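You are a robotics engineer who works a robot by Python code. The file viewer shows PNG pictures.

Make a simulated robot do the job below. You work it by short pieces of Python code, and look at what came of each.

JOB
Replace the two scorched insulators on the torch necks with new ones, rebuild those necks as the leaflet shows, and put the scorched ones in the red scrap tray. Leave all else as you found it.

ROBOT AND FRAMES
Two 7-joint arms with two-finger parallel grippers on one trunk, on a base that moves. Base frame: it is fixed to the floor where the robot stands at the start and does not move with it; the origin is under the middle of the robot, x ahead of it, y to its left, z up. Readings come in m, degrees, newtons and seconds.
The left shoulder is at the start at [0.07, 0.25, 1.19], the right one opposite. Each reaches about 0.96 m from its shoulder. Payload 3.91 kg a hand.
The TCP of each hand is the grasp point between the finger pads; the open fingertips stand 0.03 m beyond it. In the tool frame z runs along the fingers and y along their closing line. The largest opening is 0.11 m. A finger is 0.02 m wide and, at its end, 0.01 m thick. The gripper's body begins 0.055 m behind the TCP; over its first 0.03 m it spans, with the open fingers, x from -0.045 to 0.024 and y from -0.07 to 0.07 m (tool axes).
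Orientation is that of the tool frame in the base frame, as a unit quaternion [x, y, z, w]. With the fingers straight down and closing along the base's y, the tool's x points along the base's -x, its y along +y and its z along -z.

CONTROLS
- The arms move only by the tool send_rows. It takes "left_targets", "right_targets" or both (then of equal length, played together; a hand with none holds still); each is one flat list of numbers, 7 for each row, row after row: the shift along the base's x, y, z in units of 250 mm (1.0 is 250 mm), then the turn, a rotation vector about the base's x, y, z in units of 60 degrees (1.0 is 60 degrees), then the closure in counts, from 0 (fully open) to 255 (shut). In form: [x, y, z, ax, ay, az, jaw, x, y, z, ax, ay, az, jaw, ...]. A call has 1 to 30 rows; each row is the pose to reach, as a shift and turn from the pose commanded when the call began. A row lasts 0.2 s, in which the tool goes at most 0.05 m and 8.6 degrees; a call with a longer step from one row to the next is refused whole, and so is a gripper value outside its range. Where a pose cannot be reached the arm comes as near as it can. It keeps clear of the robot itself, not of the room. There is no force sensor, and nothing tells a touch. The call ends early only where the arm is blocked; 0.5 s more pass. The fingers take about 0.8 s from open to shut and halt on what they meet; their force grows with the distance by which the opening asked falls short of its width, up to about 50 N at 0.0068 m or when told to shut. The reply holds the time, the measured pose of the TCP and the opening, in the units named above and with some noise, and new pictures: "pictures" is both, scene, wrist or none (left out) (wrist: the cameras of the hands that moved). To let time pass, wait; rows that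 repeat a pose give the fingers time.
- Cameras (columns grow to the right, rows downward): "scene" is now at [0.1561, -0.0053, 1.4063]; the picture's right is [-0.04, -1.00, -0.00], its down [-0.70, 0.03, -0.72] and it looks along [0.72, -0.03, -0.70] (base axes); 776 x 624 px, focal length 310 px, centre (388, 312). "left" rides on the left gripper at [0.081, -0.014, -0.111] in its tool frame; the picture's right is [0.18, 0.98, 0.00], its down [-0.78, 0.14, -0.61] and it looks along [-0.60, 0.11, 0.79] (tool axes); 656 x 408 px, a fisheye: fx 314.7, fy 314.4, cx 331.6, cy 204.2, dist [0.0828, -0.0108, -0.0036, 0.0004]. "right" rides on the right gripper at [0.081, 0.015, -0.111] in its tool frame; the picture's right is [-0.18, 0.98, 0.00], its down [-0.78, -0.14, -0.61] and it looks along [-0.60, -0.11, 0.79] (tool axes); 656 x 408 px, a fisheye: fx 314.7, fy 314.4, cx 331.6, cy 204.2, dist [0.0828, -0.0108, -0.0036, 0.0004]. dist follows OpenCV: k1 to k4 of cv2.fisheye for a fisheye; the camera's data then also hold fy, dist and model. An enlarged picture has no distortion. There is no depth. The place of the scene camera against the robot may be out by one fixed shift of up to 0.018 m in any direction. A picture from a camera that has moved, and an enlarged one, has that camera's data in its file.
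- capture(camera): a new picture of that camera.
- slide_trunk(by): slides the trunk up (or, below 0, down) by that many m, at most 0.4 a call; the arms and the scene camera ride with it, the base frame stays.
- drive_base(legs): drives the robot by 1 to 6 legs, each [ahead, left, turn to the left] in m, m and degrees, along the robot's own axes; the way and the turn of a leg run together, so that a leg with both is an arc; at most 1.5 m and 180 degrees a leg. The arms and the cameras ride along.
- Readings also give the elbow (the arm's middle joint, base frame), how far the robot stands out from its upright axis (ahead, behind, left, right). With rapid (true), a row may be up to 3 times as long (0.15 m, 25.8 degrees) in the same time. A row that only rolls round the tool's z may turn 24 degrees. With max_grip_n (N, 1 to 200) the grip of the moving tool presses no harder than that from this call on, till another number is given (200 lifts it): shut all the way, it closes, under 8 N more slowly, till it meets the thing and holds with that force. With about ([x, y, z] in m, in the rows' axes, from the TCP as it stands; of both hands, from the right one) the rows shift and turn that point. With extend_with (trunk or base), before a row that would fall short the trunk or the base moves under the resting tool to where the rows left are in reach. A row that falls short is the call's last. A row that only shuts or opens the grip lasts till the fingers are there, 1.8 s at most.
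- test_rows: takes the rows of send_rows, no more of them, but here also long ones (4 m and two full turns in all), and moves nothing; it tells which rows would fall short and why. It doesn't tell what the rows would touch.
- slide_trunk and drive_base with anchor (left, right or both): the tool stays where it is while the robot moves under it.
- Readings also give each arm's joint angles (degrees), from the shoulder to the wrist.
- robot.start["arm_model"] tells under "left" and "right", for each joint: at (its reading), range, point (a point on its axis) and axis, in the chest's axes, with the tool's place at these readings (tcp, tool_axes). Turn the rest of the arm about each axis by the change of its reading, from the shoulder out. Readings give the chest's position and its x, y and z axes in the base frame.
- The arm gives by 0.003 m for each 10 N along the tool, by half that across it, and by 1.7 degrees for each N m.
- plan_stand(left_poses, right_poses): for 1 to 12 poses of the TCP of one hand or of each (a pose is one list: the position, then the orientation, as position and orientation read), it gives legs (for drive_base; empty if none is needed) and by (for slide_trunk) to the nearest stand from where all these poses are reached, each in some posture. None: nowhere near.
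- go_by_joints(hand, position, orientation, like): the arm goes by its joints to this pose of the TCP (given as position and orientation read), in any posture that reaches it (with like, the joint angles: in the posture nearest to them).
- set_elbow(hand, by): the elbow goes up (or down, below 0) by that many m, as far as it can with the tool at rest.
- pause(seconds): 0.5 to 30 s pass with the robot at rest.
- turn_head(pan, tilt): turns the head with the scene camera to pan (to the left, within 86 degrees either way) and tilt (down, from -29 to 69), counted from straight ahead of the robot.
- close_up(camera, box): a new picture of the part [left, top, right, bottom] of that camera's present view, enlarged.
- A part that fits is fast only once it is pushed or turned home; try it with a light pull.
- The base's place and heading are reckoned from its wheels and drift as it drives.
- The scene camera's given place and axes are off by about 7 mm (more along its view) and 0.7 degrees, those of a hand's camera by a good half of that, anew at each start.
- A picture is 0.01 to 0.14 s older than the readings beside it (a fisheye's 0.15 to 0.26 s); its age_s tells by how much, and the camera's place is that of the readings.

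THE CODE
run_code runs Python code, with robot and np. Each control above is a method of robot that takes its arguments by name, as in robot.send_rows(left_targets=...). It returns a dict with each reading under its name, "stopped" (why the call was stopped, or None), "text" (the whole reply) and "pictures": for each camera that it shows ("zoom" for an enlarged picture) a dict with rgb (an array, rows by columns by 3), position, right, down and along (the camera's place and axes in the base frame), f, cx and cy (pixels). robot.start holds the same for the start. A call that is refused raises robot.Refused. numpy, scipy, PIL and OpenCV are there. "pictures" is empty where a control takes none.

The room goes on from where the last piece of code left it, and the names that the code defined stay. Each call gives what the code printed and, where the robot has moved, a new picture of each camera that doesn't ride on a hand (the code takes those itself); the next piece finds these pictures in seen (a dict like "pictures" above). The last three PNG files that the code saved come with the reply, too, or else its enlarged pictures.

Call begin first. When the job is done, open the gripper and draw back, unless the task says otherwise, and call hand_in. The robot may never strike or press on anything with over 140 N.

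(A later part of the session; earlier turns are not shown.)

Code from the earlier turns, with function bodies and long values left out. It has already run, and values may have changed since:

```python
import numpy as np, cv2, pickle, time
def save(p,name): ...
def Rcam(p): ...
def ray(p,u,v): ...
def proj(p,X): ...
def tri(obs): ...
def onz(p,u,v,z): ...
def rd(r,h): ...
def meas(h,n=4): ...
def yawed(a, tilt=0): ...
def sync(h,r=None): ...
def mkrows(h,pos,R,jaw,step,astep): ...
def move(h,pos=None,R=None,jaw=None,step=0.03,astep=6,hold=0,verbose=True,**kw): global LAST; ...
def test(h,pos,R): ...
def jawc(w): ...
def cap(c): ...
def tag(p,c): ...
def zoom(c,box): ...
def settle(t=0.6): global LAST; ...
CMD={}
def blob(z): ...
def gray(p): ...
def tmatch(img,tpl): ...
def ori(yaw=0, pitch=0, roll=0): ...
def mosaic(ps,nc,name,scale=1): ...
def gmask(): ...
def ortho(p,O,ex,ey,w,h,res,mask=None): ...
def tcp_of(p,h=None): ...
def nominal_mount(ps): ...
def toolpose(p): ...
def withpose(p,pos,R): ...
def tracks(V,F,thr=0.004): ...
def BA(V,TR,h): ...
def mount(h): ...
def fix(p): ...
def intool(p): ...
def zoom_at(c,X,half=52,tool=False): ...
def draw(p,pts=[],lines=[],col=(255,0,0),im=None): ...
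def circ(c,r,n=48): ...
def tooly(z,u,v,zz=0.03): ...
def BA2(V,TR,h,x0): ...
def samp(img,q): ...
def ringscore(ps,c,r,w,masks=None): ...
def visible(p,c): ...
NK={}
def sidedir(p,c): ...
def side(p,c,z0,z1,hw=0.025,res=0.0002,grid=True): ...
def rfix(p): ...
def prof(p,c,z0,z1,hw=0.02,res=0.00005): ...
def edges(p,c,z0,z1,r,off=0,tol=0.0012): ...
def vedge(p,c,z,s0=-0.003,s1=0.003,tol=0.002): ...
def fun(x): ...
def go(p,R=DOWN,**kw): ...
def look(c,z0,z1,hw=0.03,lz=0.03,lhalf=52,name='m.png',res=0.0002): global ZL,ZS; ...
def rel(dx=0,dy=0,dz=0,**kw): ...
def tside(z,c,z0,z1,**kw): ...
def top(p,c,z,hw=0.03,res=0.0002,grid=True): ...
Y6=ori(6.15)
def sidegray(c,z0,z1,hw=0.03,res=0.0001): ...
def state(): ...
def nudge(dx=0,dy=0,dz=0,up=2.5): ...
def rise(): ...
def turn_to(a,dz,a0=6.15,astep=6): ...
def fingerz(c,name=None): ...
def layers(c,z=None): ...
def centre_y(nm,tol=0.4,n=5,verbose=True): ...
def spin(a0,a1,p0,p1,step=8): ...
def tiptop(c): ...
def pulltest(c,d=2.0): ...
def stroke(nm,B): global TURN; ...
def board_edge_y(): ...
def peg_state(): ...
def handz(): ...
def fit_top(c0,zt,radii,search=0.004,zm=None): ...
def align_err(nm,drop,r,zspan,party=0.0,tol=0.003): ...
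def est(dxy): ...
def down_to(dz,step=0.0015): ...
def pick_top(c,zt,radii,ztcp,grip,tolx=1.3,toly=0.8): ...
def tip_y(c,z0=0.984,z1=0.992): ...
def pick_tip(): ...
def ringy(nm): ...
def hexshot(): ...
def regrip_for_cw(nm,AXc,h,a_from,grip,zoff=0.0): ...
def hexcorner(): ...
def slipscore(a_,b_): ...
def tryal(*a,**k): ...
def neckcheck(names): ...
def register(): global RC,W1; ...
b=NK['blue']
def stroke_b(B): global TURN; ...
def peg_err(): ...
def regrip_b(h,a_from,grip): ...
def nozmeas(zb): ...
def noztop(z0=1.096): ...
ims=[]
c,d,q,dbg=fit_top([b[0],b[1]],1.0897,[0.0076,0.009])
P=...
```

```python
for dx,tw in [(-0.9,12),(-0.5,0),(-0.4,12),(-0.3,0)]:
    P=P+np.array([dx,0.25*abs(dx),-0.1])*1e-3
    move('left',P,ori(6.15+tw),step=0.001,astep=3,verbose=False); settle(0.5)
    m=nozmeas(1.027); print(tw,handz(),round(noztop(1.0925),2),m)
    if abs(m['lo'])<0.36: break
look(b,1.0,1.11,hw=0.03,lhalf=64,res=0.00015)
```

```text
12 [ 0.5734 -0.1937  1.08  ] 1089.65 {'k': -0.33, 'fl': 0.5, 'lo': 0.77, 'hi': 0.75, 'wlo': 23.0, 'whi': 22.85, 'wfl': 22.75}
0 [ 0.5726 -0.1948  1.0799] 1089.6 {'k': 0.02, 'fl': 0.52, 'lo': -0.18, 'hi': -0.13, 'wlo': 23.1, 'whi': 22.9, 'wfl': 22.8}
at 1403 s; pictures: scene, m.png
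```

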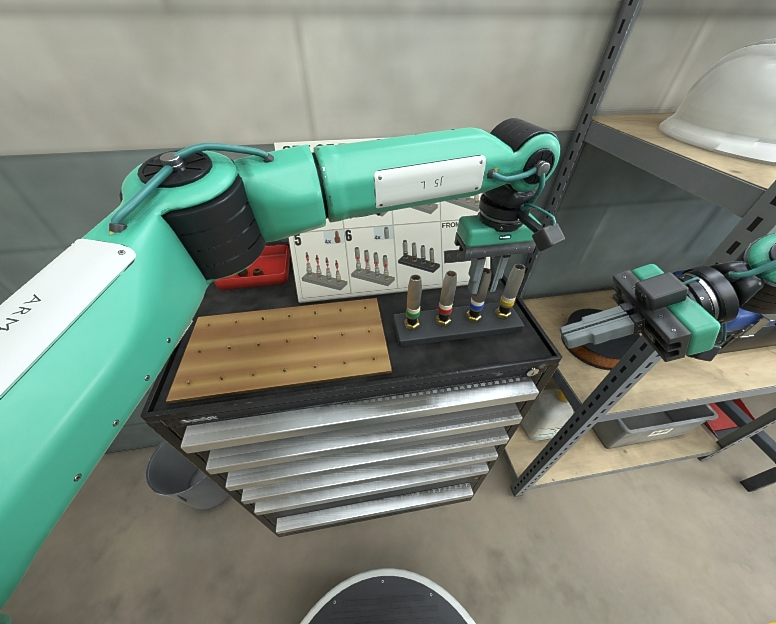

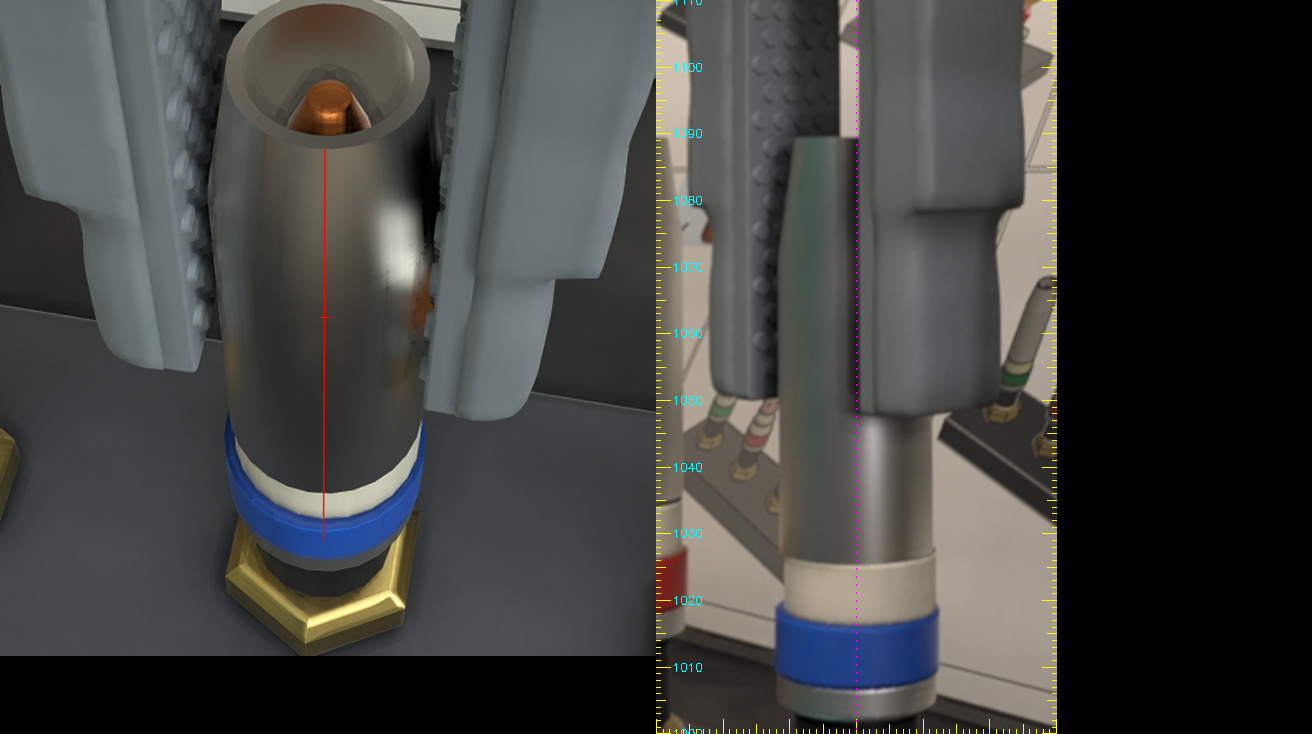

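```python
move('left',P+[0.0002,0,0.0025],step=0.0015,verbose=False); settle(0.5); print('pull',handz(),round(noztop(1.0925),2))
move('left',P+[0.0007,0,-0.0055],step=0.002,verbose=False); settle(0.5); print('press',handz(),round(noztop(1.0925),2),nozmeas(1.027))
move('left',P+[0.0002,0,-0.0005],step=0.002,verbose=False); settle(0.5)
move('left',jaw=jawc(0.036),hold=3,verbose=False); settle(0.5)
print('open',round(noztop(1.0925),2),nozmeas(1.027))
move('left',CMD['left'][0]+[0,0,0.08],step=0.01); settle(0.5)
mosaic(neckcheck(NK),4,'m.png')
```

```text
pull [ 0.5723 -0.1944  1.0801] 1089.8
press [ 0.5718 -0.1945  1.0801] 1089.7 {'k': 0.07, 'fl': 0.5, 'lo': -0.15, 'hi': -0.2, 'wlo': 23.05, 'whi': 22.85, 'wfl': 22.75}
open 1089.5 {'k': -0.03, 'fl': 0.55, 'lo': -0.13, 'hi': -0.13, 'wlo': 23.1, 'whi': 22.9, 'wfl': 22.75}
left at [ 0.5725 -0.1931  1.1588] err mm [-1.8  1.1  2. ] rot err [-0.22 -0.13  0.16] open 0.0365
green top 1089.9 ring bot 1007.2 offset flange -0.20 low 0.02 high 0.17 w [23.2 23.2]
red top 1090.35 ring bot 1006.95 offset flange 0.07 low 0.10 high 0.12 w [23.2 22.9]
blue top 1089.7 ring bot 1006.6 offset flange 0.55 low -0.13 high -0.28 w [23.  22.7]
yellow top 1090.45 ring bot 1006.3 offset flange -0.05 low -0.10 high -0.20 w [22.7 22.9]
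at 1411 s; pictures: scene, m.png
```

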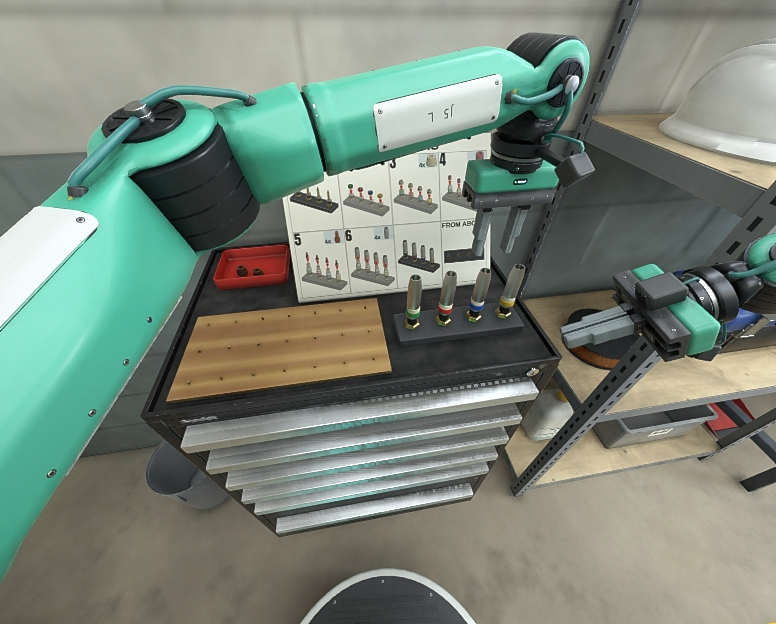

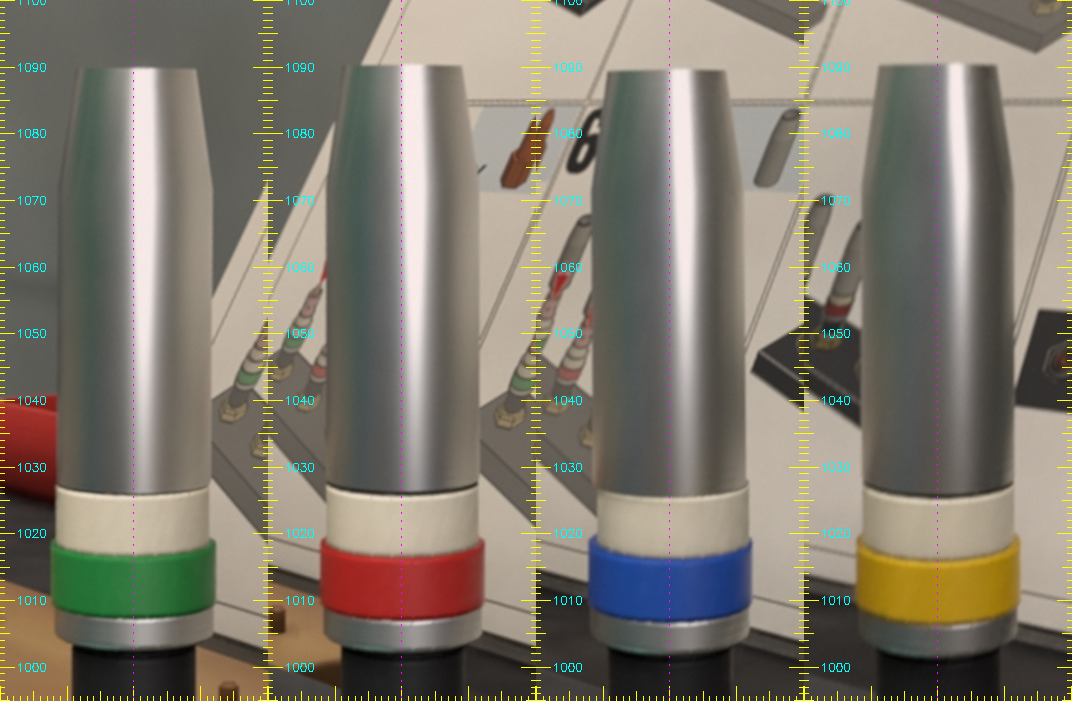

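```python
move('left',[0.54,-0.17,1.19],Y6,step=0.02,verbose=False)
tgtL=[0.44,0.36,1.19]
print(test('left',tgtL,Y6))
move('left',[0.47,0.14,1.19],Y6,step=0.03)
move('left',tgtL,Y6,step=0.03)
move('left',jaw=0,hold=4,verbose=False)
tgtR=CMD['right'][0]+[-0.07,0.0,0.03]
print(test('right',tgtR,CMD['right'][1]))
```

```text
every row is in reach
left at [0.4691 0.1396 1.1912] err mm [-0.9 -0.4  1.2] rot err [-0.22 -0.13  0.16] open 0.0365
left at [0.4401 0.362  1.192 ] err mm [0.1 2.  2. ] rot err [-0.22 -0.13  0.16] open 0.0365
every row is in reach
at 1419 s; pictures: scene
```

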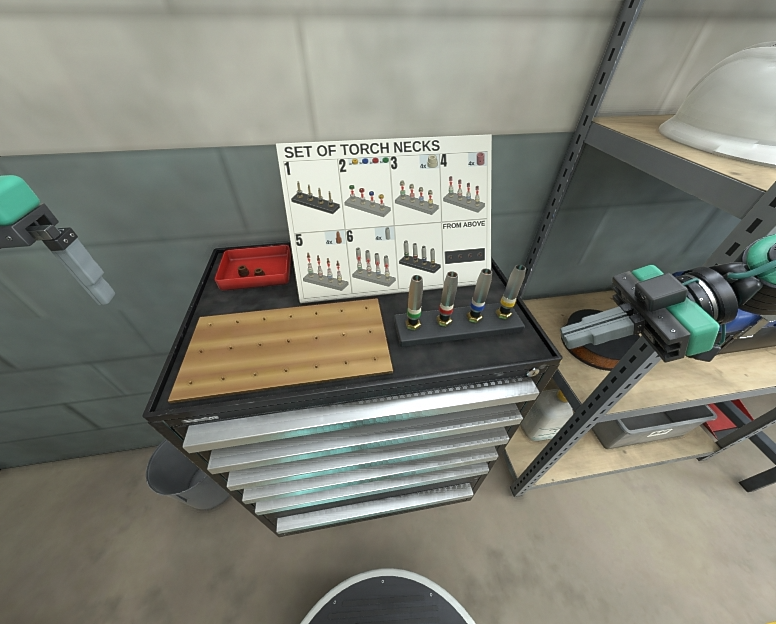

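```python
move('right',tgtR,CMD['right'][1],step=0.015)
move('right',jaw=0,hold=4,verbose=False); settle(1.0)
print(LAST.get('left_opening'),LAST.get('right_opening'))
def cu(box): return robot.close_up(camera='scene',box=box)['pictures']['zoom']['rgb']
a1=cu([385,250,545,360]); a2=cu([205,230,305,300]); a3=cu([150,230,570,440]); a4=cu([270,125,500,310])
mosaic([a1,a2,a3,a4],2,'m.png')
save(robot.start['pictures']['scene']['rgb'],'start.png')
```

```text
right at [ 0.3494 -0.2789  1.1362] err mm [-2.1  1.3  1.7] rot err [ 0.41  0.01 -0.07] open 0.0017
0.1098 0.1101
at 1424 s; pictures: scene, m.png, start.png
```

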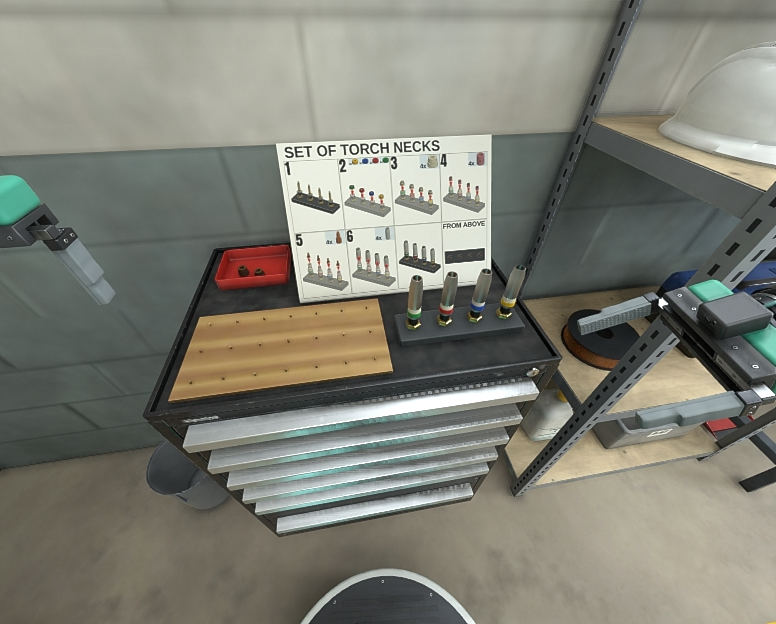

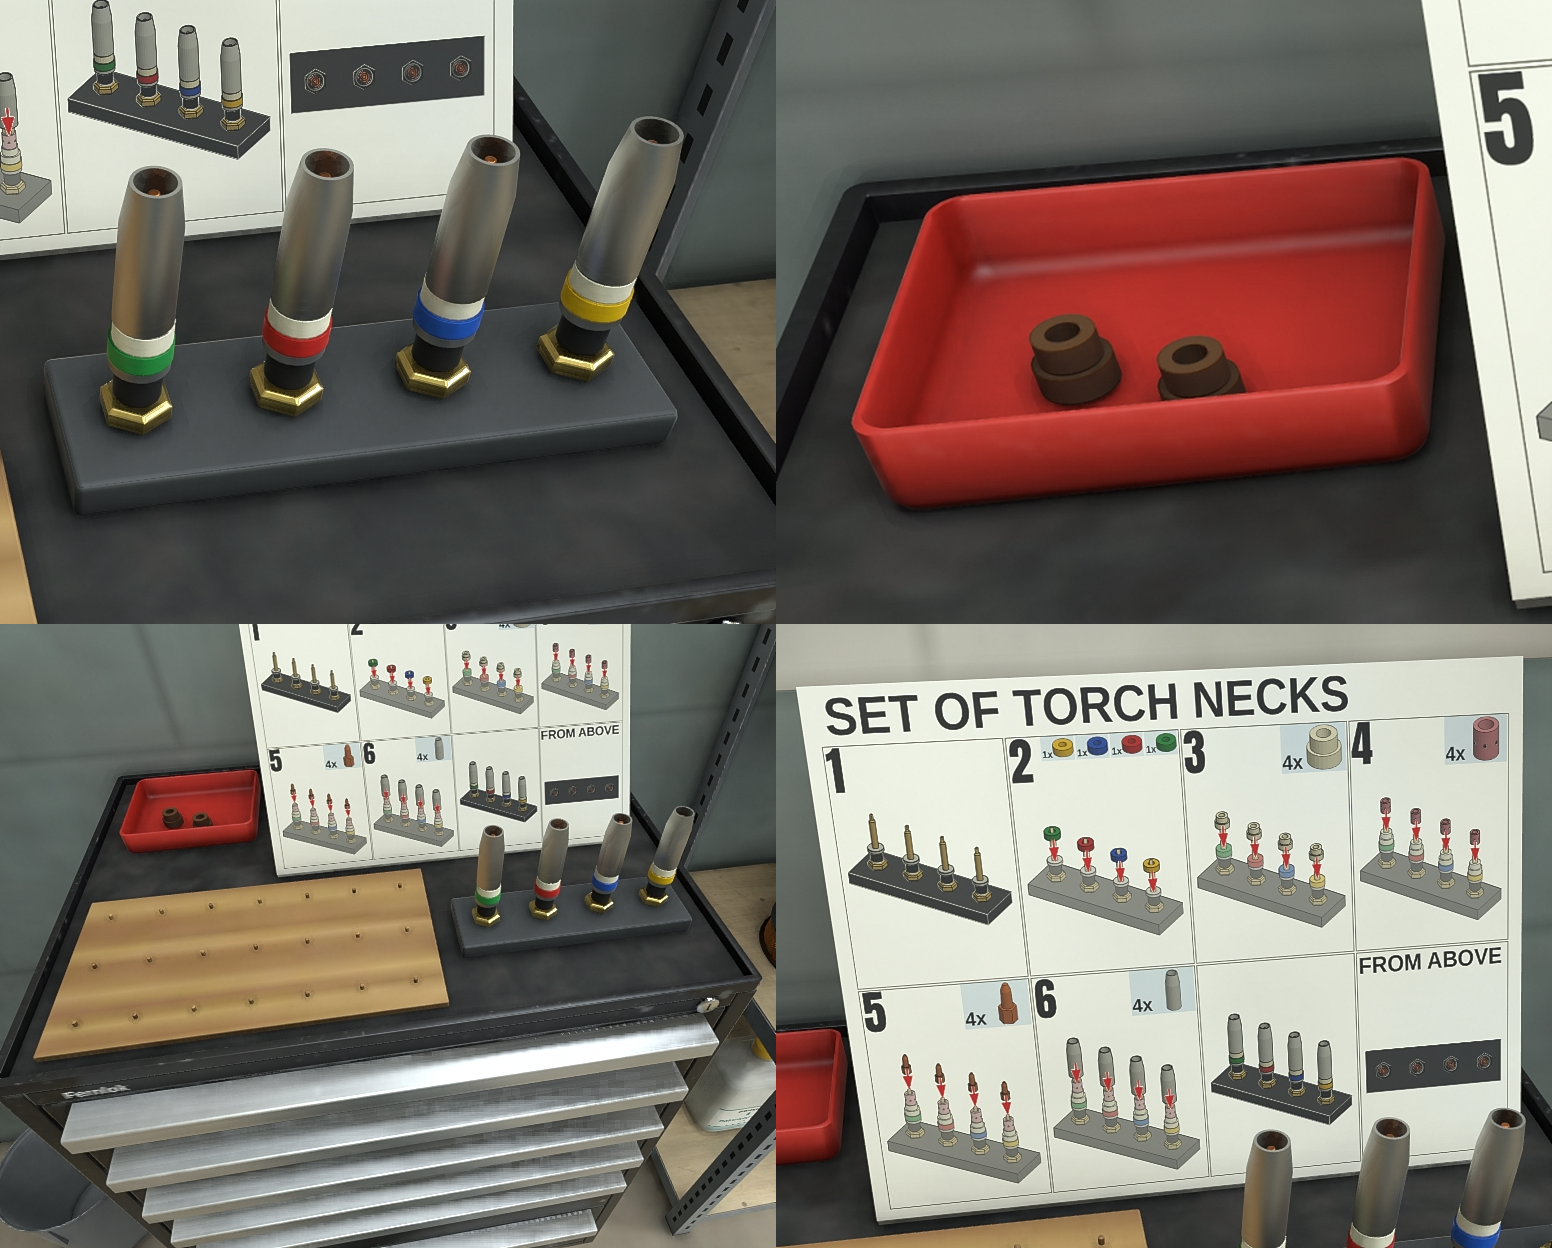

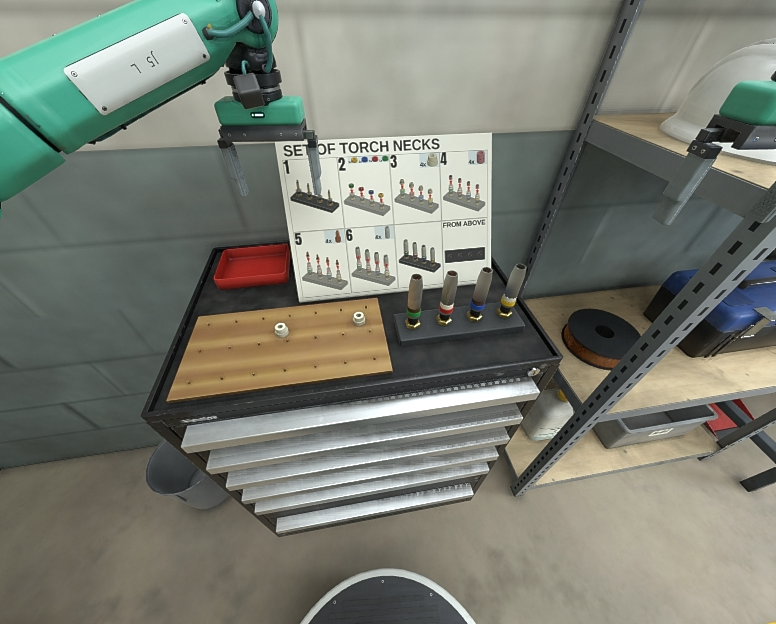

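Request:
hand_in()

```text
Handed in.
```

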